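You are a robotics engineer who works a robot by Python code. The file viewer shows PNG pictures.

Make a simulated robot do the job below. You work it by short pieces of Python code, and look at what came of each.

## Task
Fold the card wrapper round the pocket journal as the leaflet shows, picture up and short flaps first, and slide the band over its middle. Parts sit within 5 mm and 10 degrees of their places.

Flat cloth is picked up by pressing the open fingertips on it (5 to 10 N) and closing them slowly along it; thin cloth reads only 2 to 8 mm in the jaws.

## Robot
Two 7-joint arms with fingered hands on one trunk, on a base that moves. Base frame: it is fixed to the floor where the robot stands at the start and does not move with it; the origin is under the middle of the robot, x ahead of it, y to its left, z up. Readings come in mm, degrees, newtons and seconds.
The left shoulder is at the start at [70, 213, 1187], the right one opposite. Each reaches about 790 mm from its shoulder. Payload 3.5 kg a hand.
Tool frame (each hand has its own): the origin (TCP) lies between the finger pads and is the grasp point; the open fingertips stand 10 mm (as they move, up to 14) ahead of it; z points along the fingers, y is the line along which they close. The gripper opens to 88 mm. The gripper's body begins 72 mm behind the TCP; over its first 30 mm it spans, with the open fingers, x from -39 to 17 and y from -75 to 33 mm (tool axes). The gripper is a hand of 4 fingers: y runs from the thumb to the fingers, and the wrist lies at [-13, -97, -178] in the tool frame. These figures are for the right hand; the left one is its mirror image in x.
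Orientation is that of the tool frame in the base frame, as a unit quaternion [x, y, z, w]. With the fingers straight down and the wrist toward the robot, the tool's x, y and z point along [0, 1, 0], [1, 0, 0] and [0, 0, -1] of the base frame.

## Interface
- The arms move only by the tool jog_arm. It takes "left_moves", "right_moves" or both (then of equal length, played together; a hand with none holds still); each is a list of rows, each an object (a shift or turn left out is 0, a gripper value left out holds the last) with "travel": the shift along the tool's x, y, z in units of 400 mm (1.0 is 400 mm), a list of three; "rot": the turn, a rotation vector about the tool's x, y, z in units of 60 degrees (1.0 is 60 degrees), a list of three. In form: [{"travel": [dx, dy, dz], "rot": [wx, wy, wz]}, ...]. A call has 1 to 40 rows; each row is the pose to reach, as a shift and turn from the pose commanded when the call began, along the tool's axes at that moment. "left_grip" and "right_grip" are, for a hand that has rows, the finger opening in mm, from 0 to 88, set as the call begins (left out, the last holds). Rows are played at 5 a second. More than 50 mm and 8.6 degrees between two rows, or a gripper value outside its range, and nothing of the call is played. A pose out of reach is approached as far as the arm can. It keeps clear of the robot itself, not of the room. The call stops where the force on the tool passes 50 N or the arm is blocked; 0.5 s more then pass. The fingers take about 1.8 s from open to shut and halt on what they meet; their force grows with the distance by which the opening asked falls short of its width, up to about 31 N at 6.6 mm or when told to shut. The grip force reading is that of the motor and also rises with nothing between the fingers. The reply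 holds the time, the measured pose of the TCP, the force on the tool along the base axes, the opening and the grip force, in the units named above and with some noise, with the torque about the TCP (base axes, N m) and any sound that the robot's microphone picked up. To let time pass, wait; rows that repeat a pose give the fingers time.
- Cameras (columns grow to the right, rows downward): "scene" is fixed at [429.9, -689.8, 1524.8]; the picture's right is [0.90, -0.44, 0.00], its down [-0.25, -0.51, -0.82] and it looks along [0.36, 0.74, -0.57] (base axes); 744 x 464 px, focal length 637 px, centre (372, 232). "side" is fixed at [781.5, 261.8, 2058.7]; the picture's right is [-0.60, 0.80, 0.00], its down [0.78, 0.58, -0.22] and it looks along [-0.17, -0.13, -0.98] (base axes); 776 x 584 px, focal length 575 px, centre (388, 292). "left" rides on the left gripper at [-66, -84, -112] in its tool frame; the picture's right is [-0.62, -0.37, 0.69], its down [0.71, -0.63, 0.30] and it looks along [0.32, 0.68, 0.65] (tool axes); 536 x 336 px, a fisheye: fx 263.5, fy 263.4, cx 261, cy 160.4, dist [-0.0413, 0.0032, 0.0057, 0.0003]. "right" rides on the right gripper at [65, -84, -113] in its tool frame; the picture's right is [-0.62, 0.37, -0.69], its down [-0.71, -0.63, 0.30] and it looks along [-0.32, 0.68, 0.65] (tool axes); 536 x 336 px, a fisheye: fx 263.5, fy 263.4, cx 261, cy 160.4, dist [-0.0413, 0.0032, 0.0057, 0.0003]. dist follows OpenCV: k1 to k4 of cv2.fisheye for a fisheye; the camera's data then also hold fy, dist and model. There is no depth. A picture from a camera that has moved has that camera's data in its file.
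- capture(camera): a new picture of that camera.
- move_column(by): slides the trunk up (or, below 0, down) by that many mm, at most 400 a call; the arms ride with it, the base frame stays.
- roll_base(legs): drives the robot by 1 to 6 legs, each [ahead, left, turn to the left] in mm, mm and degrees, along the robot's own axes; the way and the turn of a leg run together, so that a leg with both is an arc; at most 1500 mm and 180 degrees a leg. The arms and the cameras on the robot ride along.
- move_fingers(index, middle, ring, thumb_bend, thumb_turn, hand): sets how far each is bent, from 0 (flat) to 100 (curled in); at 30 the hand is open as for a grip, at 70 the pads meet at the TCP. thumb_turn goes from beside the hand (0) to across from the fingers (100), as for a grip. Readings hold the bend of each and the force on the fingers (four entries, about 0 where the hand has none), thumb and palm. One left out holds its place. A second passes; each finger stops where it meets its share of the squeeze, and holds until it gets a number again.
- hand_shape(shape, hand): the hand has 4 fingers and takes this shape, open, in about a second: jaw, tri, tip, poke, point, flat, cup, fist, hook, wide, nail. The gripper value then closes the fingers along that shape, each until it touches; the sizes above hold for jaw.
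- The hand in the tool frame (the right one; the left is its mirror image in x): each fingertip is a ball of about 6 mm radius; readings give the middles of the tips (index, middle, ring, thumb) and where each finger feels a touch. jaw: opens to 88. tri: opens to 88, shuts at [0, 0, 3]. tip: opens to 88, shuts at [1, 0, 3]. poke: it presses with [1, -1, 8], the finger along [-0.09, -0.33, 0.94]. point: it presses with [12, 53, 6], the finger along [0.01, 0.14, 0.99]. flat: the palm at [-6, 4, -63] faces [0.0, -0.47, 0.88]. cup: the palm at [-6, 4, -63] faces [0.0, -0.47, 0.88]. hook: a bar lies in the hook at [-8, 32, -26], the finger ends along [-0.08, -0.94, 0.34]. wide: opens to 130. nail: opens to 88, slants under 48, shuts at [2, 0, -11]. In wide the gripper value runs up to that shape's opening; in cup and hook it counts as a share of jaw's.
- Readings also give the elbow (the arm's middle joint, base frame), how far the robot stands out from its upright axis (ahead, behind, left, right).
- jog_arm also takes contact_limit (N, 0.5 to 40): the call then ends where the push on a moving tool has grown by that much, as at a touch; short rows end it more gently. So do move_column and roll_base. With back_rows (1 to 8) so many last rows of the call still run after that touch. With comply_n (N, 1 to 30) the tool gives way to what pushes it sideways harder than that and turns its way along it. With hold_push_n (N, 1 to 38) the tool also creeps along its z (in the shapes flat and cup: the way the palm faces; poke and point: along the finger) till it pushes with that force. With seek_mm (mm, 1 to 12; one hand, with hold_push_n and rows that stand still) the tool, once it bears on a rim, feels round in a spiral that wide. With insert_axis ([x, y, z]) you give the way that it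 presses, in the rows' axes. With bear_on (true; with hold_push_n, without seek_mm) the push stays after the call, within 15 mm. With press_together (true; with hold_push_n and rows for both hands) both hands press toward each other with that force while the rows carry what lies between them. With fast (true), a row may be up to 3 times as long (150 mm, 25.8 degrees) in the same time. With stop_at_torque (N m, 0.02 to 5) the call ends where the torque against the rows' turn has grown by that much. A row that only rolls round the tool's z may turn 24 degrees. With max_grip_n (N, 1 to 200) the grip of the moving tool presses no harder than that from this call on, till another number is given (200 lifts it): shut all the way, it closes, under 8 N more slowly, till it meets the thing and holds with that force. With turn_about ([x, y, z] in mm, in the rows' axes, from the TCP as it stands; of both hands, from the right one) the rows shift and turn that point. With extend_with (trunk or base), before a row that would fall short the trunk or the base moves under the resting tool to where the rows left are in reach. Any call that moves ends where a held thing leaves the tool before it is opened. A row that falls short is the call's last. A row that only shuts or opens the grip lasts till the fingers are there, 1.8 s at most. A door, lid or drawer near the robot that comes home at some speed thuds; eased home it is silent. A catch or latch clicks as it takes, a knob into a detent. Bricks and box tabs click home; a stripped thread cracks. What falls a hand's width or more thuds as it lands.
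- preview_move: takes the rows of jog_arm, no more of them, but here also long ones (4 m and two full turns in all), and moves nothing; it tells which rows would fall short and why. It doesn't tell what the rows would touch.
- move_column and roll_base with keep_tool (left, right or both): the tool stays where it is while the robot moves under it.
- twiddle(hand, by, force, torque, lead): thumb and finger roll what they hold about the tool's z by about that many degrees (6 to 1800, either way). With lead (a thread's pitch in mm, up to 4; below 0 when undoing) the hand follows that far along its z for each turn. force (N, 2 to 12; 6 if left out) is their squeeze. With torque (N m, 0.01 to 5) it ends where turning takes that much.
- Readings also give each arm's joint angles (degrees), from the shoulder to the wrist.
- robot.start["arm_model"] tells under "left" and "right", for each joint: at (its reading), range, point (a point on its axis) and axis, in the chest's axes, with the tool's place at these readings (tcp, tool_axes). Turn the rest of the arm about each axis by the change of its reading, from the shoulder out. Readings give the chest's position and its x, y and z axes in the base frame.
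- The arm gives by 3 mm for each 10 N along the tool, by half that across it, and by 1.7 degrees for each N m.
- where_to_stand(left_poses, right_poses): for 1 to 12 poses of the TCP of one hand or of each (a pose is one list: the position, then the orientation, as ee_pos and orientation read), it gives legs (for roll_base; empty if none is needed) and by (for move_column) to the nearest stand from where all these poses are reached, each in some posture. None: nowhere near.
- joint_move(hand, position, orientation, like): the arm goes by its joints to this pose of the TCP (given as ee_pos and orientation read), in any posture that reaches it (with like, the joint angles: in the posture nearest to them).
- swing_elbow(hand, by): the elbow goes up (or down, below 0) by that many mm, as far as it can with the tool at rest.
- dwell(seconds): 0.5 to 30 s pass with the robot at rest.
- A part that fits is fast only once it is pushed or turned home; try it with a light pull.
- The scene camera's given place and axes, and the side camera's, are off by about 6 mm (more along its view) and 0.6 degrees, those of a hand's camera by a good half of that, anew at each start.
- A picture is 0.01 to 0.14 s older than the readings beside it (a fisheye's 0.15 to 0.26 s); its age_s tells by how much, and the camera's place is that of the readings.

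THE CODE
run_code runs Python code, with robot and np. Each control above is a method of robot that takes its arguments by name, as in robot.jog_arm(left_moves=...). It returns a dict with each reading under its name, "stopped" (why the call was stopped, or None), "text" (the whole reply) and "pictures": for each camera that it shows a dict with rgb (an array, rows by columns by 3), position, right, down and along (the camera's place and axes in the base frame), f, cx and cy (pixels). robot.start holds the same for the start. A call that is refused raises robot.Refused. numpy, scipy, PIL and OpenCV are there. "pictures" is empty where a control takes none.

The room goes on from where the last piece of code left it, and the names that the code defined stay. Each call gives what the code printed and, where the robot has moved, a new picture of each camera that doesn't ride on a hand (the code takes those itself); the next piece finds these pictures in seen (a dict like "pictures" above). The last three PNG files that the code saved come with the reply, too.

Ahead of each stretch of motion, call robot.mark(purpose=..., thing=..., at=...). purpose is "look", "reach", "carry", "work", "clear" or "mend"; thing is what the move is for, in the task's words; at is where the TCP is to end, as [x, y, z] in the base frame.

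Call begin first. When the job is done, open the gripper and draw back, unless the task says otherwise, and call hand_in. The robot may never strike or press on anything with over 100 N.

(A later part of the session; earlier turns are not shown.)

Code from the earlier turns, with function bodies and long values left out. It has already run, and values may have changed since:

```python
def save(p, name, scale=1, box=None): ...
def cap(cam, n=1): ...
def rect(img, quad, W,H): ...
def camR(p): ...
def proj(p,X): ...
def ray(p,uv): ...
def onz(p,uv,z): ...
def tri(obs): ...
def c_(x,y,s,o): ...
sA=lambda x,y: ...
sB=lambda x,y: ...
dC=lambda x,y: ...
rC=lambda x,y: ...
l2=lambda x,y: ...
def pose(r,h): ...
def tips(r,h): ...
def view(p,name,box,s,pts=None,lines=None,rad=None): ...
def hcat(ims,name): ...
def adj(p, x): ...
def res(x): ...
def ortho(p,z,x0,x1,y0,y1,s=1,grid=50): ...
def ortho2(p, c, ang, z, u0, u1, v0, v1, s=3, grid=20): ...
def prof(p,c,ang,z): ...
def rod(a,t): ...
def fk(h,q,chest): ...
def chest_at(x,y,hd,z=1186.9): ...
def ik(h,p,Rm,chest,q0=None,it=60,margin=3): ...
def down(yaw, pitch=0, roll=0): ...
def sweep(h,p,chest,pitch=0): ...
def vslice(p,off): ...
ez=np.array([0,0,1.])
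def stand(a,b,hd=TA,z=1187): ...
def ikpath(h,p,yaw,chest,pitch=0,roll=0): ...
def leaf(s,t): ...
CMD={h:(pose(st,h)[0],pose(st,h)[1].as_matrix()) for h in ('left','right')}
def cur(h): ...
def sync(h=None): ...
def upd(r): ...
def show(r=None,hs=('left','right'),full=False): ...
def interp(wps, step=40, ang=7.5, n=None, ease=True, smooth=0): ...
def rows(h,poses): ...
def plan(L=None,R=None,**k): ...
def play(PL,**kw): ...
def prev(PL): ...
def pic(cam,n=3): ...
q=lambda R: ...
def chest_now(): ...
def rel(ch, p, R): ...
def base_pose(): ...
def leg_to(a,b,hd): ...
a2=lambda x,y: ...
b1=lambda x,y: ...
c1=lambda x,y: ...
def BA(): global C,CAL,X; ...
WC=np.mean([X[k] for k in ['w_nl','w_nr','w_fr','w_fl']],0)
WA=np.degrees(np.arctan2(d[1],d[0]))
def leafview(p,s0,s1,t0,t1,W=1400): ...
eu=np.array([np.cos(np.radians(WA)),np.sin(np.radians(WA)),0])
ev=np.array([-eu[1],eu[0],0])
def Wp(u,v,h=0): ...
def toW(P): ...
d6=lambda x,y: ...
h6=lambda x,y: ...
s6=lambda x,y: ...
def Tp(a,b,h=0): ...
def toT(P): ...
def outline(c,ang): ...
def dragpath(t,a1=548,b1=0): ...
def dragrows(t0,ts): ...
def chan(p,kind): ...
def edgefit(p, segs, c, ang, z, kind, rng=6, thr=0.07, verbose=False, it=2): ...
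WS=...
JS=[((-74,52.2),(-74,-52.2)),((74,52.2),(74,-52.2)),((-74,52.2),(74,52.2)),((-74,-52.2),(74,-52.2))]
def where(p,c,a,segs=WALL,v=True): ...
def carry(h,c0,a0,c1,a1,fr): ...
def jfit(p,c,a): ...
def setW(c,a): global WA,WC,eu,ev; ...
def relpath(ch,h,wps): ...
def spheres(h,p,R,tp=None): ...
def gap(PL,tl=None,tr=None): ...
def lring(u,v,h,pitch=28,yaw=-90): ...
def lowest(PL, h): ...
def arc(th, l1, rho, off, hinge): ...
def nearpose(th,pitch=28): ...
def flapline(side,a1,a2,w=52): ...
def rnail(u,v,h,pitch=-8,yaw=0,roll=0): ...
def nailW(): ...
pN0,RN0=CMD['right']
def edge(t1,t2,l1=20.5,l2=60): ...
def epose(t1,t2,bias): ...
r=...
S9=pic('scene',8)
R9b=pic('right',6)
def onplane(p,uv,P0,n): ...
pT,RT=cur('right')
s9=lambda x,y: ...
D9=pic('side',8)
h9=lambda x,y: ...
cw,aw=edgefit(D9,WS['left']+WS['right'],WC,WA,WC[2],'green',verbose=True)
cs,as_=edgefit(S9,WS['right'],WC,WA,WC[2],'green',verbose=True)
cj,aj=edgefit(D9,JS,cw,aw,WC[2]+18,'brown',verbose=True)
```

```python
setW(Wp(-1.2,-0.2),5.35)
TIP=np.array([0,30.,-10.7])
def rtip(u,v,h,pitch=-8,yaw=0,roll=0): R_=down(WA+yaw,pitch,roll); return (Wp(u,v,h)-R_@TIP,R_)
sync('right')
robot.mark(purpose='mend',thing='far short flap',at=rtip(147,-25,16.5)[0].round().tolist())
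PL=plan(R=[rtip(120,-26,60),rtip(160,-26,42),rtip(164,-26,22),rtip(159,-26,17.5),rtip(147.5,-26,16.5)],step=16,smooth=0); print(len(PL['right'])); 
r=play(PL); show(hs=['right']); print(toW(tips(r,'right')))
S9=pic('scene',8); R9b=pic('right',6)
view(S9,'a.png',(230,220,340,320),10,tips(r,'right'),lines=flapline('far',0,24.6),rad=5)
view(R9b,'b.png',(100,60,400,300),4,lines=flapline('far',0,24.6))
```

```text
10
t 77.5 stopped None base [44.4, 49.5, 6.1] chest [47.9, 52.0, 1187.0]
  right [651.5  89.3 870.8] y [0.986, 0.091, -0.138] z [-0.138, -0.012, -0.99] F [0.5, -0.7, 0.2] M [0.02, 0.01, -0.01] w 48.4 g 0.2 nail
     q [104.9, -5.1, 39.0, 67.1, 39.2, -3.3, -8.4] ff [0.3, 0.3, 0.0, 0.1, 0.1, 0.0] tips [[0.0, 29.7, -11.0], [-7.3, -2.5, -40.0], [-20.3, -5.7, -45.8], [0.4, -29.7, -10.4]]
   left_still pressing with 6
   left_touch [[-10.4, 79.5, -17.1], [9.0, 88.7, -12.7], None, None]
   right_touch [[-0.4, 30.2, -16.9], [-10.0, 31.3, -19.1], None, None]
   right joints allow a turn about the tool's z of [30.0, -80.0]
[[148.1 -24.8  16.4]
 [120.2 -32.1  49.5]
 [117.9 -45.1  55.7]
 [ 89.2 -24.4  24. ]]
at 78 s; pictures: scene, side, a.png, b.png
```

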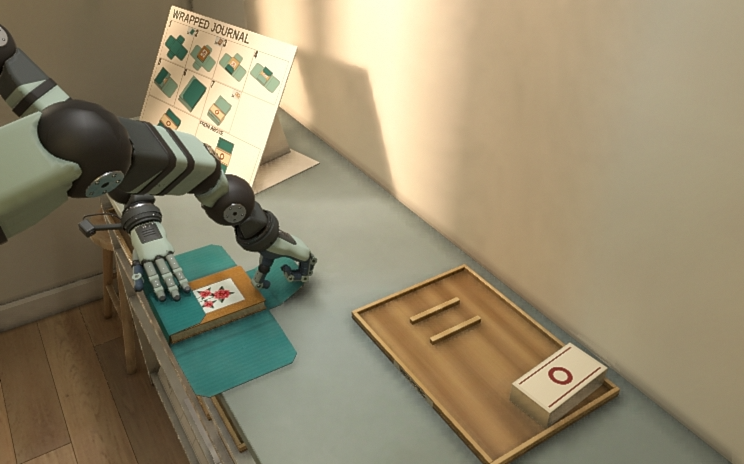

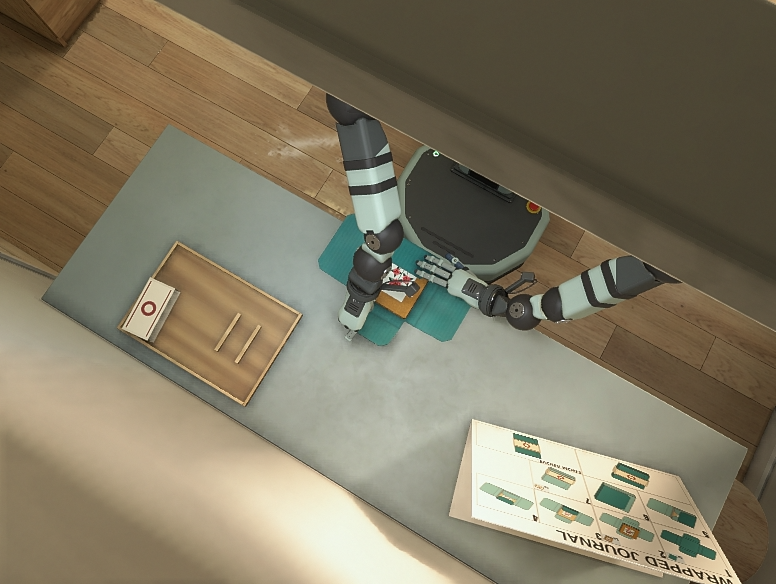

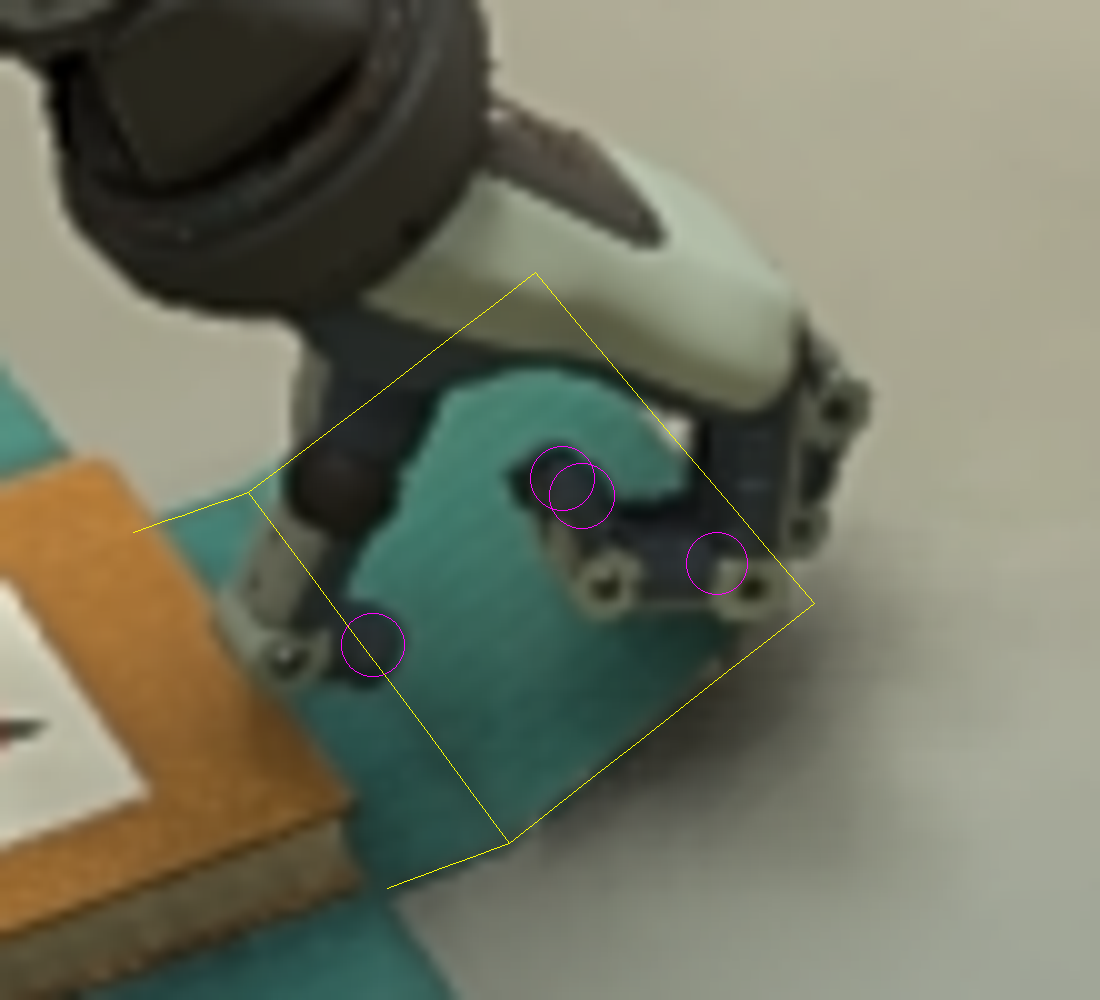

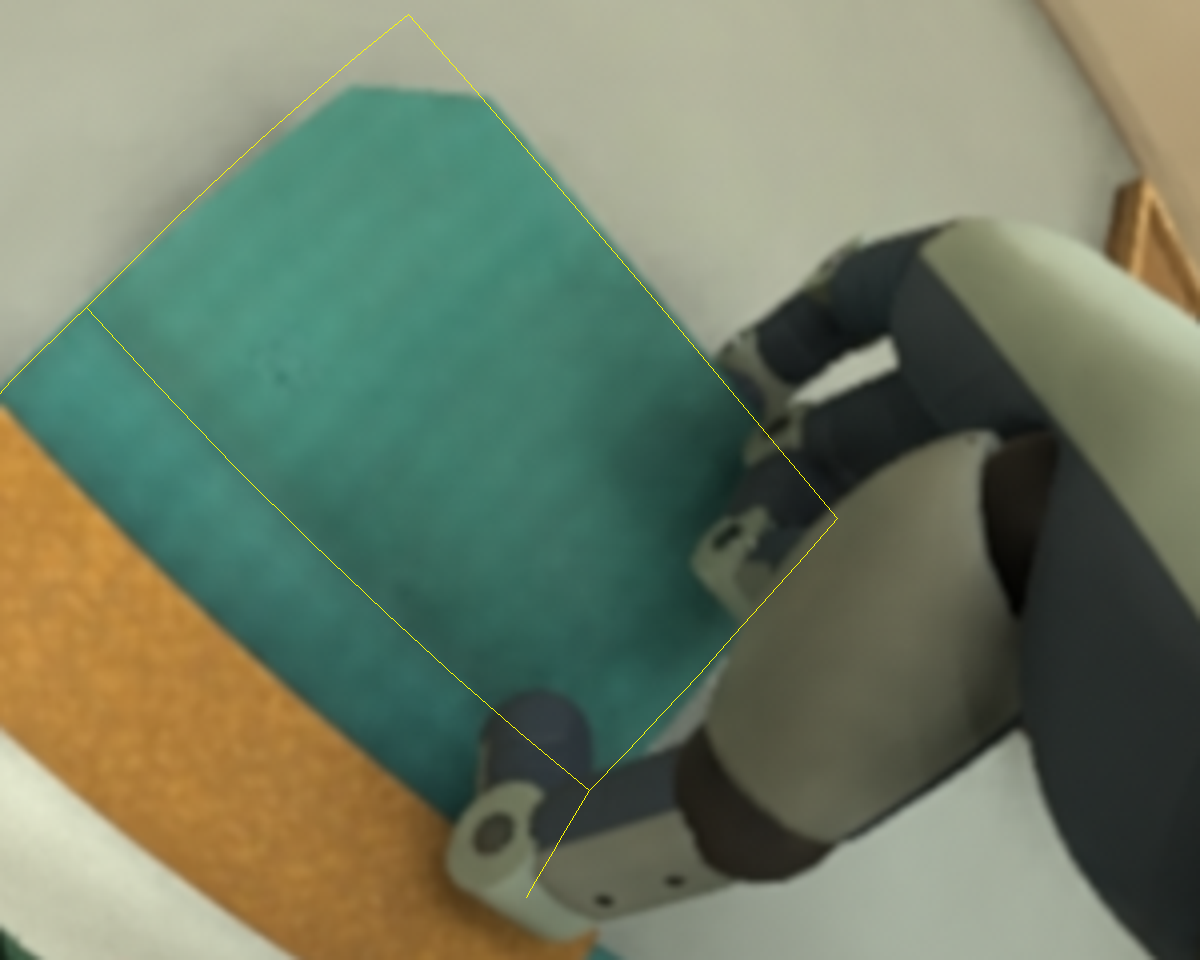

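```python
def ball(t1,t2,l2,hinge=77.3,l1=20.5,off=5.6):
    a=np.radians(t1); b=np.radians(t1+t2)
    return np.array([hinge+l1*np.cos(a)+l2*np.cos(b)+off*np.sin(b),l1*np.sin(a)+l2*np.sin(b)-off*np.cos(b)])
print(ball(0,24.6,53))
robot.mark(purpose='work',thing='far short flap',at=rtip(29,-37,26,0)[0].round().tolist())
cf=[(0,29,53),(3,37,53),(9,46,53),(18,53,53),(30,58,53),(44,61,53),(58,63,53),(70,64,52.5)]
PL={'right':[rtip(ball(*c)[0],-26,ball(*c)[1]) for c in cf]}; print(gap(PL),[ball(*c).round() for c in cf])
r=play(PL); show(); print(toW(tips(r,'right')))
S9=pic('scene',8); R9b=pic('right',6)
view(S9,'a.png',(170,200,310,330),8,tips(r,'right'),lines=flapline('far',70,134),rad=5)
view(R9b,'b.png',(0,0,400,336),3,lines=flapline('far',70,134))
```

```text
[148.3  17. ]
[100, 102, 96, 88, 79, 69, 59, 52] [array([147.,  21.]), array([142.,  31.]), array([133.,  43.]), array([119.,  55.]), array([102.,  63.]), array([84., 67.]), array([66., 66.]), array([52., 61.])]
t 79.6 stopped None base [44.4, 49.5, 6.1] chest [47.3, 52.6, 1186.1]
  left [473.6 189.5 838.2] y [0.095, -0.929, 0.357] z [0.044, -0.354, -0.934] F [-0.7, 1.9, 6.2] M [-0.57, -0.09, -0.04] w 0.0 g 0.1 flat
     q [96.7, 38.2, 33.0, 94.5, -16.3, -30.5, -109.7] ff [2.6, 4.2, 0.0, 0.1, 0.0, 0.0] tips [[-10.3, 79.3, -19.8], [9.2, 88.5, -16.1], [27.3, 84.3, -22.0], [-34.0, 46.5, -39.0]]
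  right [557.9  80.4 916.1] y [0.986, 0.091, -0.138] z [-0.138, -0.012, -0.99] F [0.0, -0.7, 1.3] M [-0.03, -0.03, -0.03] w 46.6 g 0.1 nail
     q [118.0, 1.4, 47.1, 98.4, 47.8, 6.9, 5.7] ff [0.6, 0.0, 0.0, 0.1, 0.0, 0.0] tips [[0.8, 28.6, -11.5], [-7.8, -3.5, -39.3], [-20.3, -5.7, -45.8], [0.4, -29.7, -10.4]]
   left_still pressing with 6
   left_touch [[-10.3, 78.6, -17.0], [9.6, 88.3, -11.9], None, None]
   right_touch [[3.6, 26.4, -5.0], None, None, None]
   right joints allow a turn about the tool's z of [50.0, -150.0]
[[ 53.1 -24.2  62.3]
 [ 25.1 -32.8  94.3]
 [ 23.8 -45.3 101. ]
 [ -4.8 -24.5  69.3]]
at 80 s; pictures: scene, side, a.png, b.png
```

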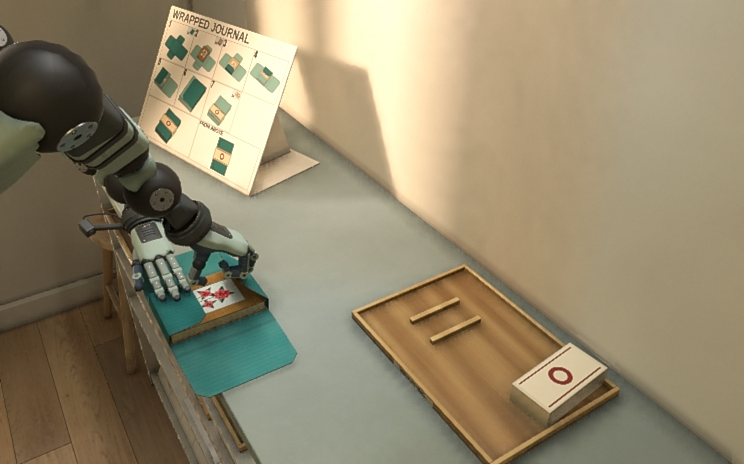

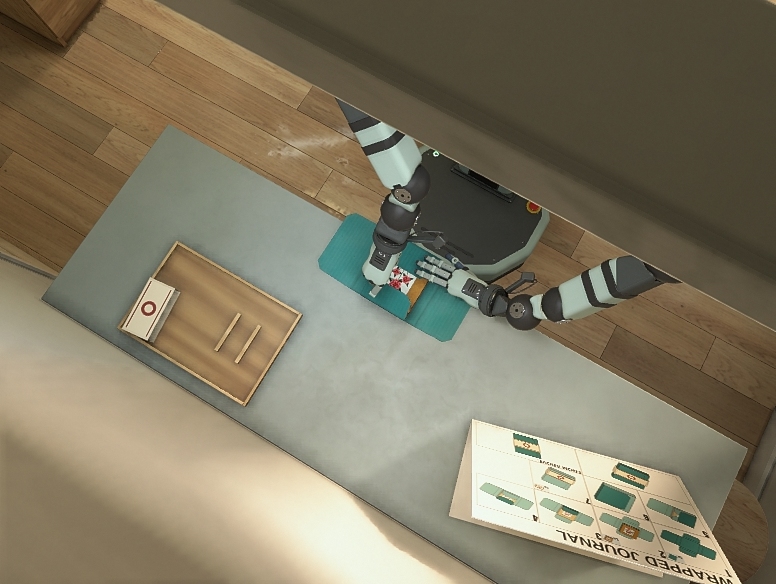

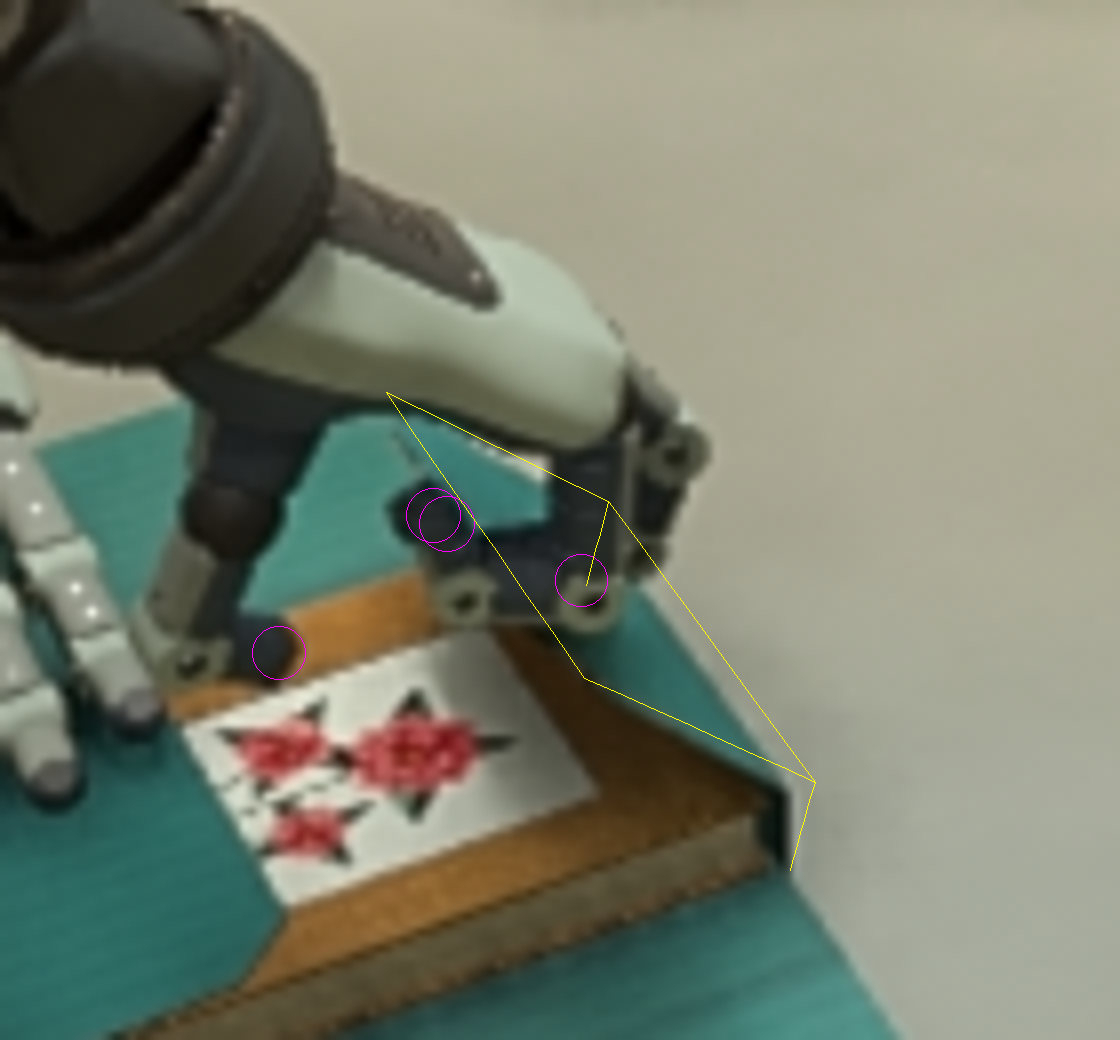

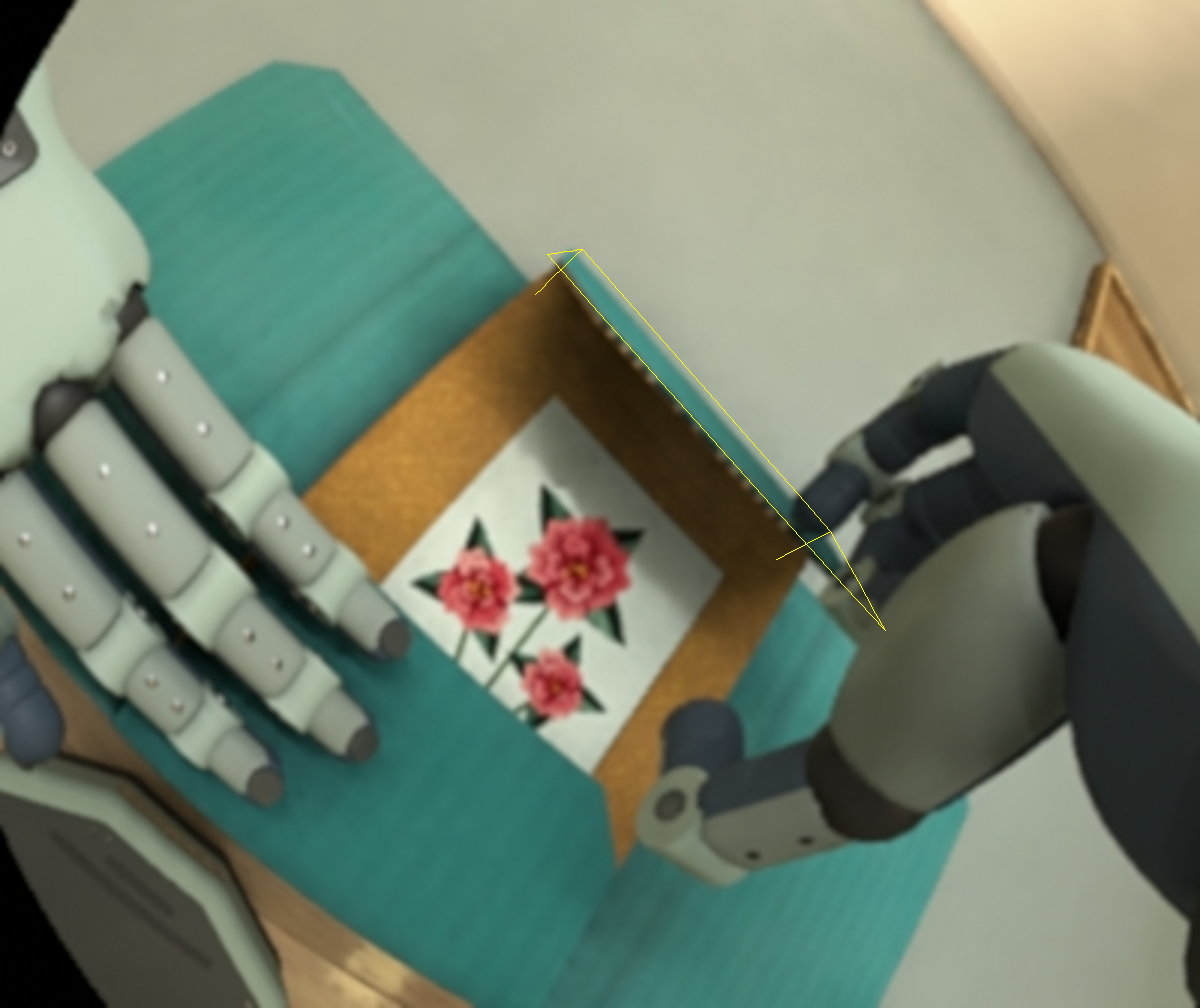

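```python
print(nailW())
def np_(th,rad,v,pitch,roll): t=np.radians(th); return rnail(76.5+rad*np.cos(t),v,20.8+rad*np.sin(t),pitch,0,roll)
PL={'right':[np_(*a) for a in [(134,45,-27,-7,1),(145,46,-30,-5.5,2.5),(156,47,-33,-4,4),(166,48,-35.5,-2.5,5),(173,48.5,-37,-1.5,6)]]}; print(gap(PL))
r=play(PL)
r=play({'right':[rnail(27.5,-37,h,-1.5,0,6) for h in (23.5,21,20,20,20)]},hold_push_n=6,bear_on=True); show(); print(toW(tips(r,'right')),nailW())
S9=pic('scene',8); R9b=pic('right',6); D9=pic('side',8)
view(S9,'a.png',(140,220,310,380),7,tips(r,'right'),lines=flapline('far',93,180),rad=5)
view(R9b,'b.png',(0,0,400,336),3,lines=flapline('far',93,180)+flapline('near',93,180))
cw,aw=edgefit(D9,WS['left']+WS['right'],WC,WA,WC[2],'green',verbose=True); print(toW(cw),aw)
ortho2(D9,WC,WA,WC[2],-110,120,-190,190,3,20)[0].save('c.png')
```

```text
[ 50.9 -23.5  54.8]
[52, 49, 47, 44, 44]
t 82.6 stopped None base [44.4, 49.5, 6.1] chest [46.2, 51.9, 1188.3]
  left [474.1 191.6 835.6] y [0.096, -0.931, 0.353] z [0.044, -0.351, -0.936] F [-0.8, 1.1, 4.4] M [-0.38, -0.12, -0.05] w 0.0 g 0.0 flat
     q [96.1, 37.8, 33.0, 93.8, -16.3, -30.4, -109.8] ff [0.2, 3.9, 0.3, 0.0, 0.0, 0.1] tips [[-9.3, 82.8, -24.2], [8.4, 89.7, -19.0], [27.3, 84.3, -22.0], [-34.0, 46.5, -39.0]]
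  right [538.3  66.3 878.3] y [0.995, 0.093, -0.023] z [-0.033, 0.103, -0.994] F [-0.6, -0.6, 6.2] M [-0.02, 0.04, -0.01] w 46.9 g 0.0 nail
     q [112.5, 6.2, 44.2, 108.5, 42.7, 26.9, 9.7] ff [3.2, 0.0, 0.0, 0.1, 3.3, 0.1] tips [[0.0, 29.0, -11.1], [-7.8, -3.5, -39.3], [-20.3, -5.7, -45.8], [0.1, -31.6, -10.4]]
   left_mean force [-0.26, 0.89, 4.38]
   left_still pressing with 6
   left_touch [None, [9.8, 89.3, -14.9], [27.5, 81.3, -16.9], None]
   right_mean force [-0.65, -0.94, 7.66]
   right_still pressing with 6
   right_touch [[3.5, 27.1, -4.1], None, None, [-2.4, -27.9, -4.1]]
   right joints allow a turn about the tool's z of [80.0, -250.0]
[[ 31.6 -38.3  27.4]
 [ -0.3 -49.1  55.4]
 [ -2.3 -62.2  60.6]
 [-29.  -38.1  28.2]] [ 29.9 -36.1  20.4]
  n 141 grow -0.9 {0: -0.1, 2: 0.0, 3: -0.1, 4: 1.8, 5: 0.2}
[ 0.9 -0.5  0. ] 5.378833911892586
at 83 s; pictures: scene, side, a.png, b.png, c.png
```

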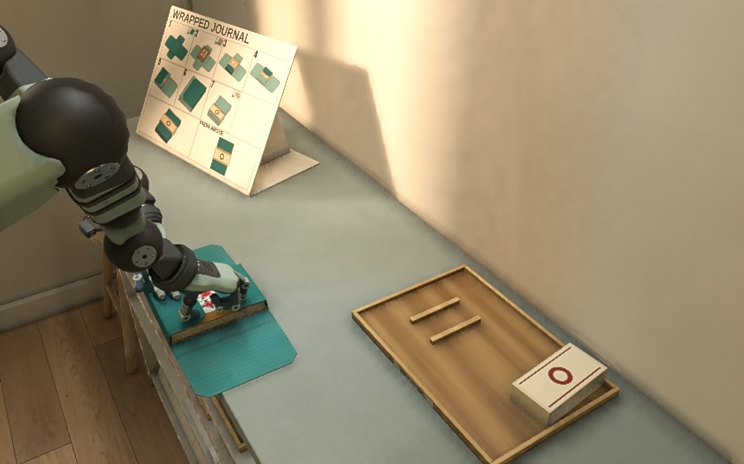

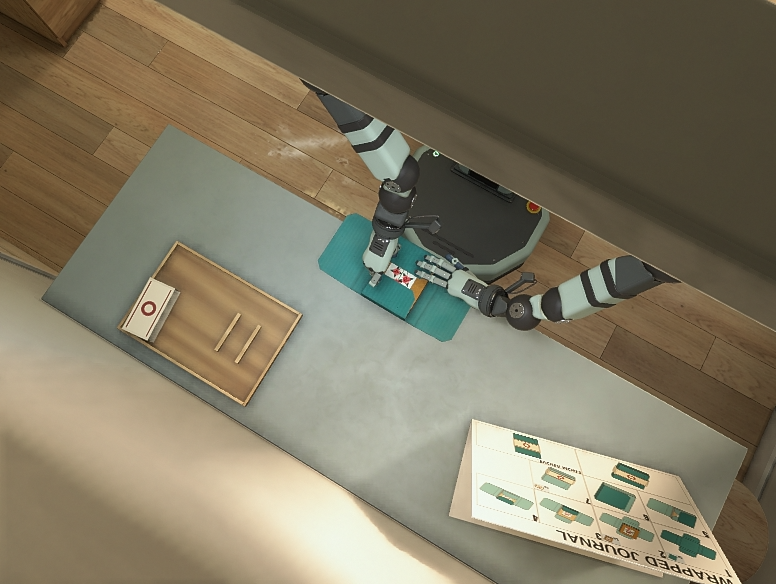

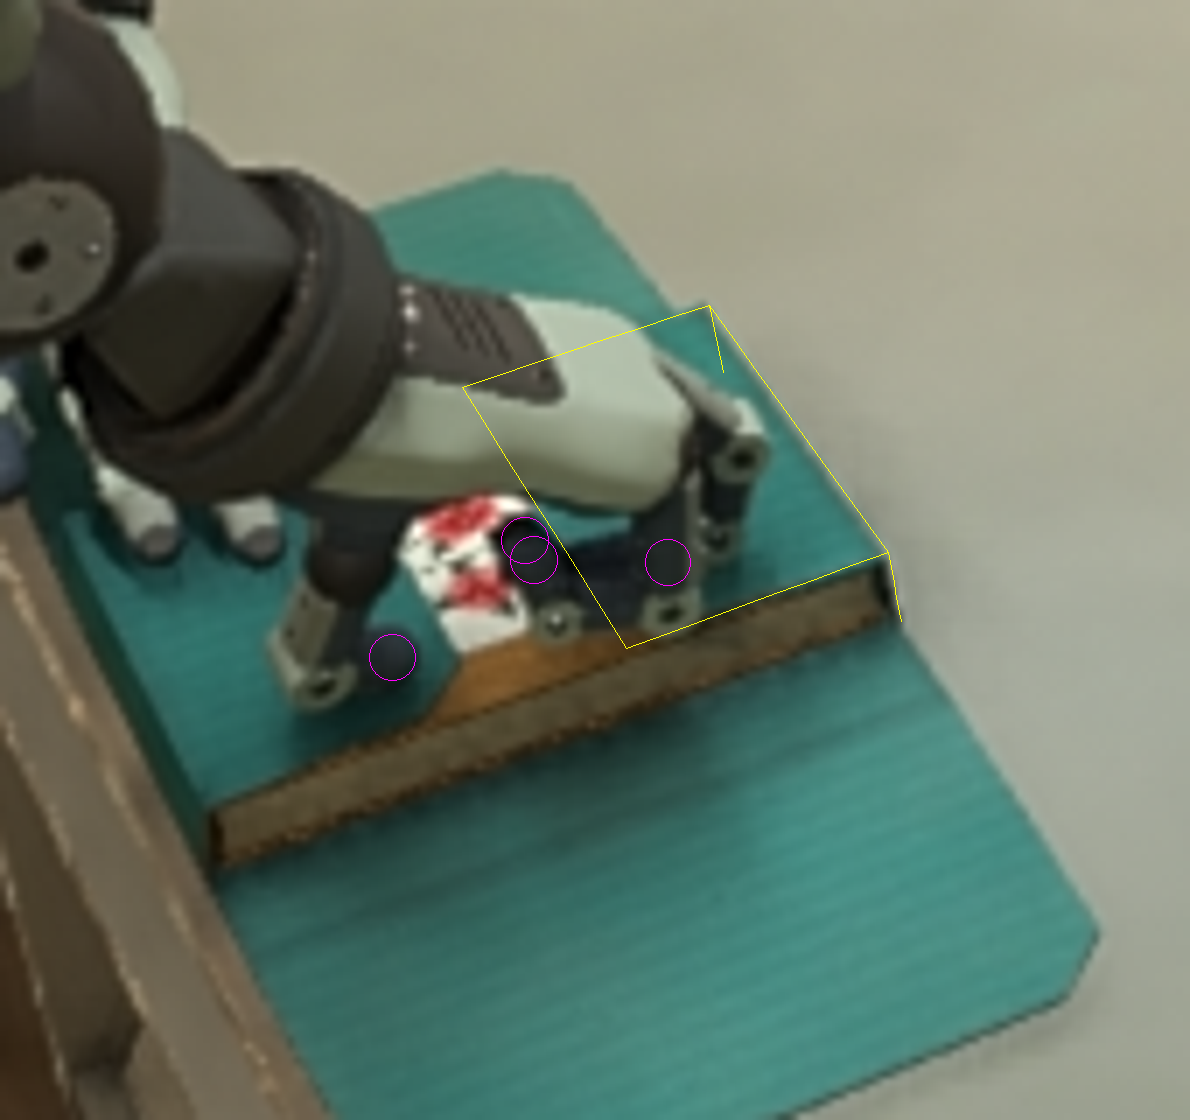

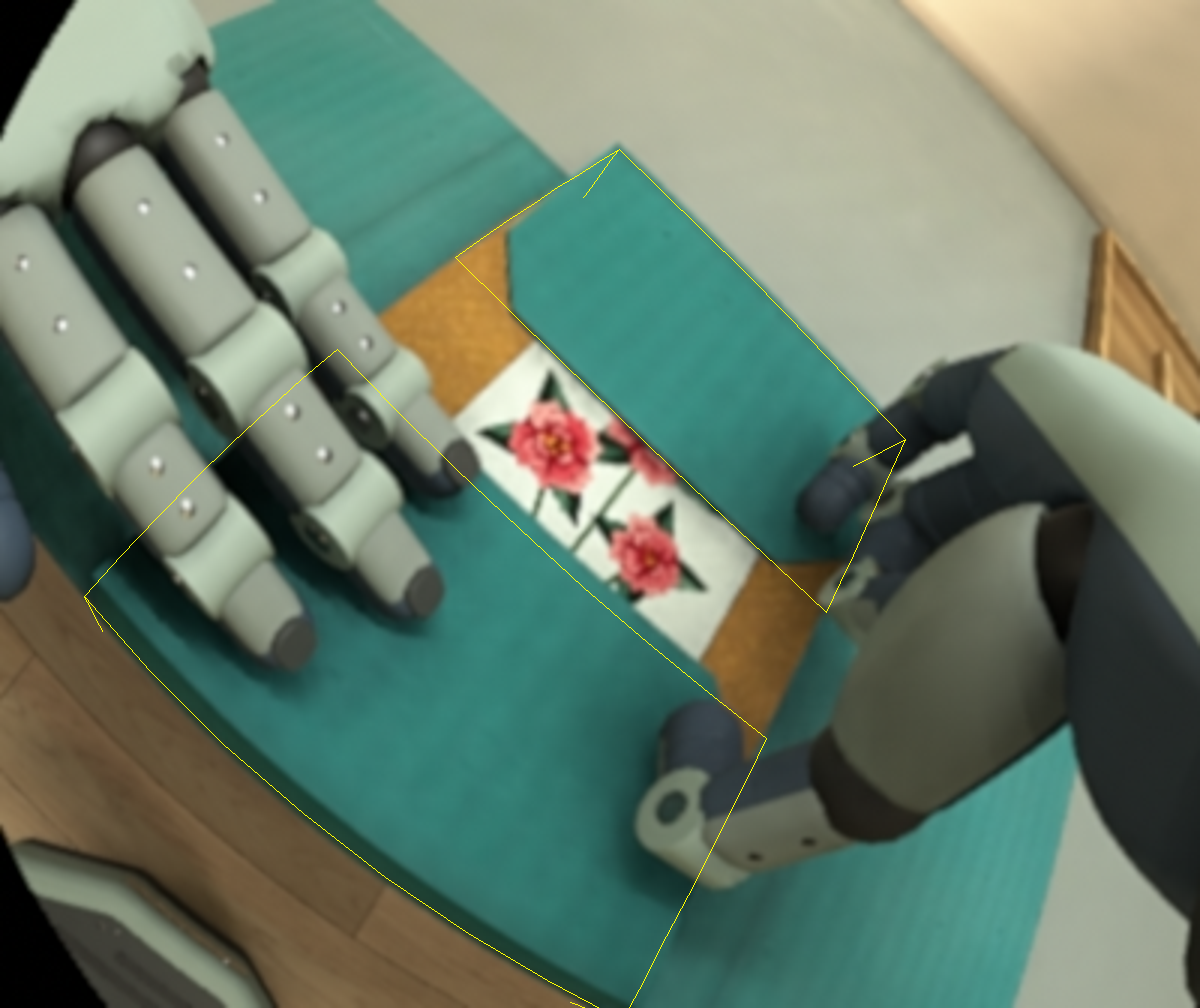

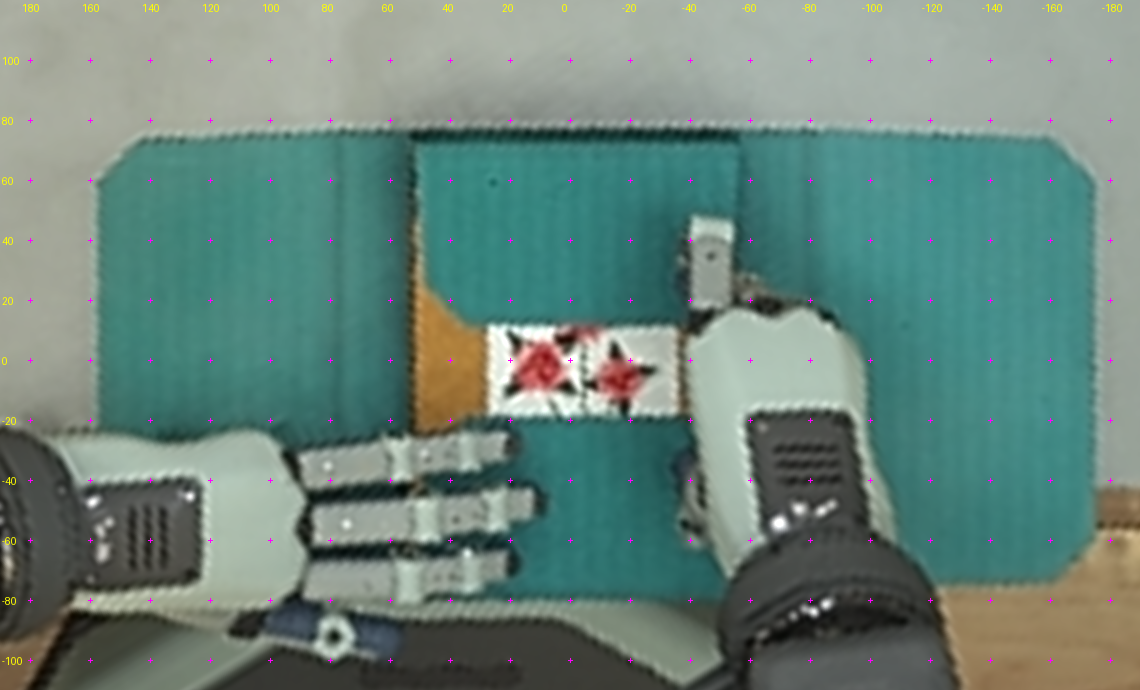

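```python
setW(Wp(0.3,-0.2),5.38)
robot.mark(purpose='reach',thing='left long flap',at=lring(-61,137,-12,24,-84)[0].round().tolist())
sync('left'); p,R_=CMD['left']
PL=plan(L=[(p+10*ez+4*ev,R_),lring(-55,70,36,22,-87),lring(-92,120,18,24,-84),lring(-95,135,-10,24,-84),lring(-80,137,-14,24,-84),lring(-63,137,-13,24,-84)],step=22); print(len(PL['left']),gap(PL)); rr=prev(PL)
if 'short' not in rr['text']:
    r=play(PL); show(); sync('left'); print(toW(tips(r,'left')))
    D9=pic('side',8); S9=pic('scene',8)
    hcat([view(D9,None,(400,220,540,360),6,tips(r,'left'),rad=5),view(S9,None,(80,200,220,340),6,tips(r,'left'),rad=5)],'a.png')
```

```text
10 [45, 64, 83, 91, 104, 119, 137, 158, 160, 159]
every row is in reach
left fingertips at the last pose, as now bent (base frame): [[421.0, 226.0, 849.0], [441.0, 222.0, 848.0], [459.0, 232.0, 848.0], [390.0, 260.0, 849.0]]
t 85.1 stopped None base [44.4, 49.5, 6.1] chest [46.4, 52.2, 1188.3]
  left [416.3 294.4 795. ] y [0.183, -0.9, 0.395] z [0.07, -0.389, -0.919] F [0.1, 0.5, -0.3] M [0.01, 0.0, 0.02] w 80.4 g 0.0 flat
     q [92.0, 52.1, 24.1, 92.7, -24.0, -37.8, -118.1] ff [0.0, 0.1, 0.0, 0.0, 0.0, 0.0] tips [[-10.5, 80.4, -20.2], [9.7, 86.5, -12.6], [27.6, 81.4, -19.7], [-34.0, 46.5, -39.0]]
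  right [536.4  66.7 877.1] y [0.996, 0.092, -0.019] z [-0.029, 0.105, -0.994] F [-1.0, 0.0, 4.6] M [0.07, -0.09, 0.0] w 48.1 g 0.0 nail
     q [112.7, 6.4, 44.2, 109.1, 42.6, 27.4, 9.9] ff [4.2, 0.1, 0.0, 0.0, 0.5, 0.0] tips [[-0.1, 30.0, -10.3], [-7.8, -3.5, -39.3], [-20.3, -5.7, -45.8], [0.1, -31.6, -10.4]]
   right_still pressing with 6
   right_touch [[3.2, 28.9, -3.8], None, None, [-2.4, -26.9, -3.9]]
   left joints allow a turn about the tool's z of [110.0, -110.0]
[[-101.3  135.   -15.8]
 [ -80.4  128.5  -20.6]
 [ -63.3  137.8  -16.2]
 [-128.6  171.   -11.8]]
at 85 s; pictures: scene, side, a.png
```

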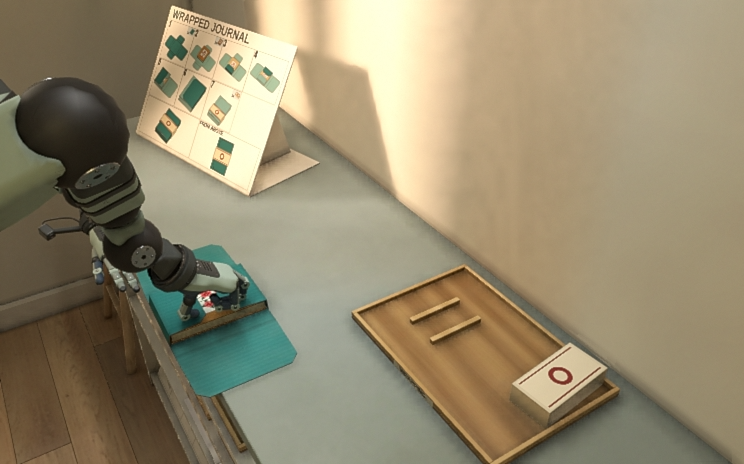

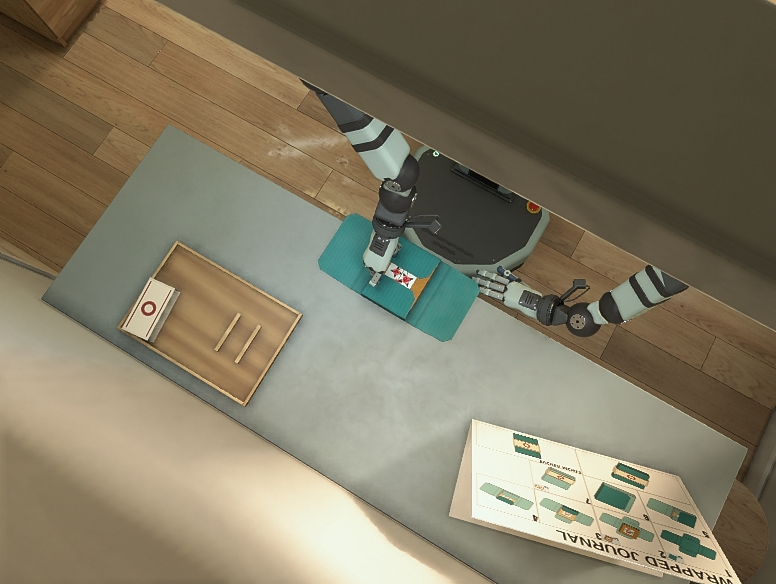

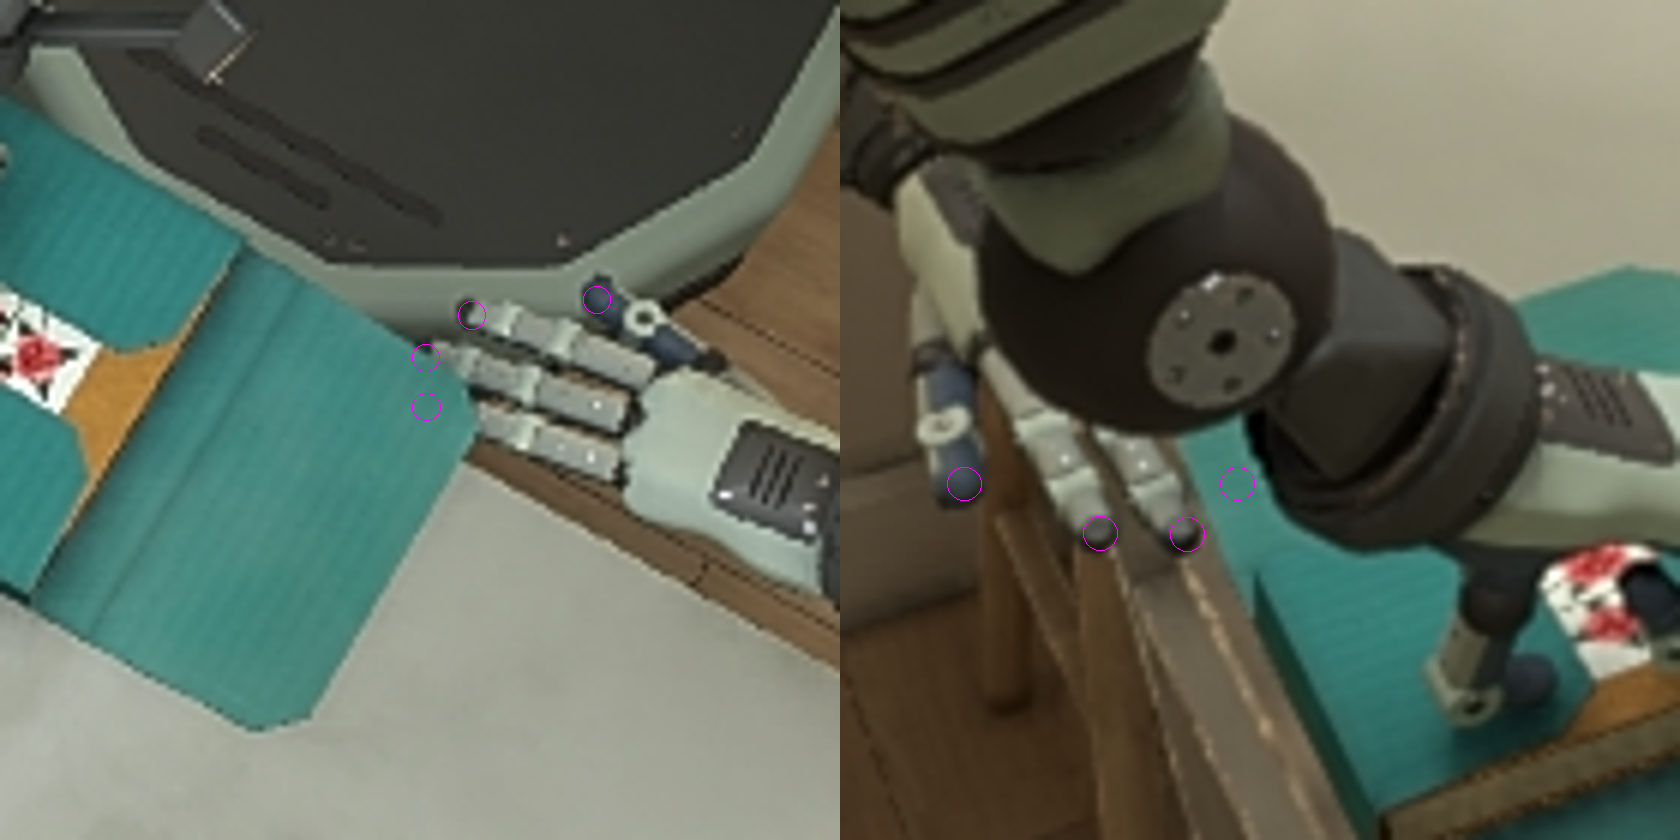

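```python
robot.mark(purpose='work',thing='left long flap',at=lring(-5,18,28,20,-88)[0].round().tolist())
def lmid(u,c,pitch,yaw): d,h=ball(*c,hinge=56,l1=22.7,off=5.5); return lring(u,d+8.5,h+2.5,pitch,yaw)
ps=[lring(-61,137,-5,24,-84),lring(-60,137,6,24,-84),lring(-55,136,16,24,-84),lring(-43,134,25,24,-84)]
ps+=[lmid(u,c,pt,yw) for u,c,pt,yw in [(-33,(24,18,50),24,-85),(-26,(40,24,49),24,-85),(-20,(57,25,48),23,-86),(-15,(74,25,47),23,-86),(-11,(88,28,46),22,-87),(-8,(94,40,45),22,-87),(-6,(95,55,44),21,-88),(-5,(95,66,43),20,-88)]]
PL={'left':ps}; print(gap(PL),lowest(PL,'left')); rr=prev(PL)
if 'short' not in rr['text']:
    r=play(PL); show(); print(toW(tips(r,'left')))
    D9=pic('side',8); S9=pic('scene',8); R9=pic('right',6); ln=flapline('left',93,160)
    hcat([view(D9,None,(340,210,480,350),6,lines=ln),view(S9,None,(130,220,290,360),6,lines=ln)],'a.png')
    view(R9,'b.png',(0,0,400,336),3,lines=ln)
```

```text
[159, 150, 142, 134, 118, 94, 76, 64, 60, 50, 43, 40] [-19, -8, 1, 10, 27, 44, 55, 59, 56, 48, 39, 31]
every row is in reach
left fingertips at the last pose, as now bent (base frame): [[489.0, 122.0, 904.0], [509.0, 116.0, 900.0], [527.0, 125.0, 905.0], [461.0, 156.0, 911.0]]
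t 88.0 stopped None base [44.4, 49.5, 6.1] chest [46.9, 50.4, 1184.8]
  left [489.9 192.8 857.5] y [0.12, -0.93, 0.348] z [0.052, -0.344, -0.938] F [-0.2, 0.6, 0.6] M [-0.06, -0.02, -0.05] w 80.4 g 0.1 flat
     q [100.4, 37.6, 32.3, 94.7, -16.2, -30.3, -105.9] ff [0.2, 0.7, 0.0, 0.0, 0.0, 0.1] tips [[-10.2, 81.2, -21.5], [9.4, 91.0, -21.1], [27.6, 81.3, -21.0], [-34.0, 46.5, -39.0]]
  right [540.6  67.5 878.2] y [0.996, 0.09, -0.019] z [-0.029, 0.105, -0.994] F [2.5, -0.3, 5.9] M [0.01, -0.14, 0.03] w 48.0 g 0.1 nail
     q [113.0, 6.4, 44.4, 109.0, 42.8, 27.0, 10.0] ff [4.9, 0.1, 0.1, 0.0, 0.5, 0.0] tips [[0.2, 31.3, -11.0], [-7.8, -3.5, -39.3], [-20.3, -5.7, -45.8], [0.1, -31.6, -10.4]]
   left_touch [None, [9.3, 91.0, -16.5], None, None]
   right_still pressing with 6
   right_touch [[2.8, 28.9, -3.4], None, None, [-3.6, -26.7, -3.3]]
   left joints allow a turn about the tool's z of [120.0, -320.0]
[[-42.3  24.5  44.6]
 [-22.3  15.9  47.8]
 [ -4.5  25.7  44.4]
 [-67.5  62.2  48.8]]
at 88 s; pictures: scene, side, a.png, b.png
```

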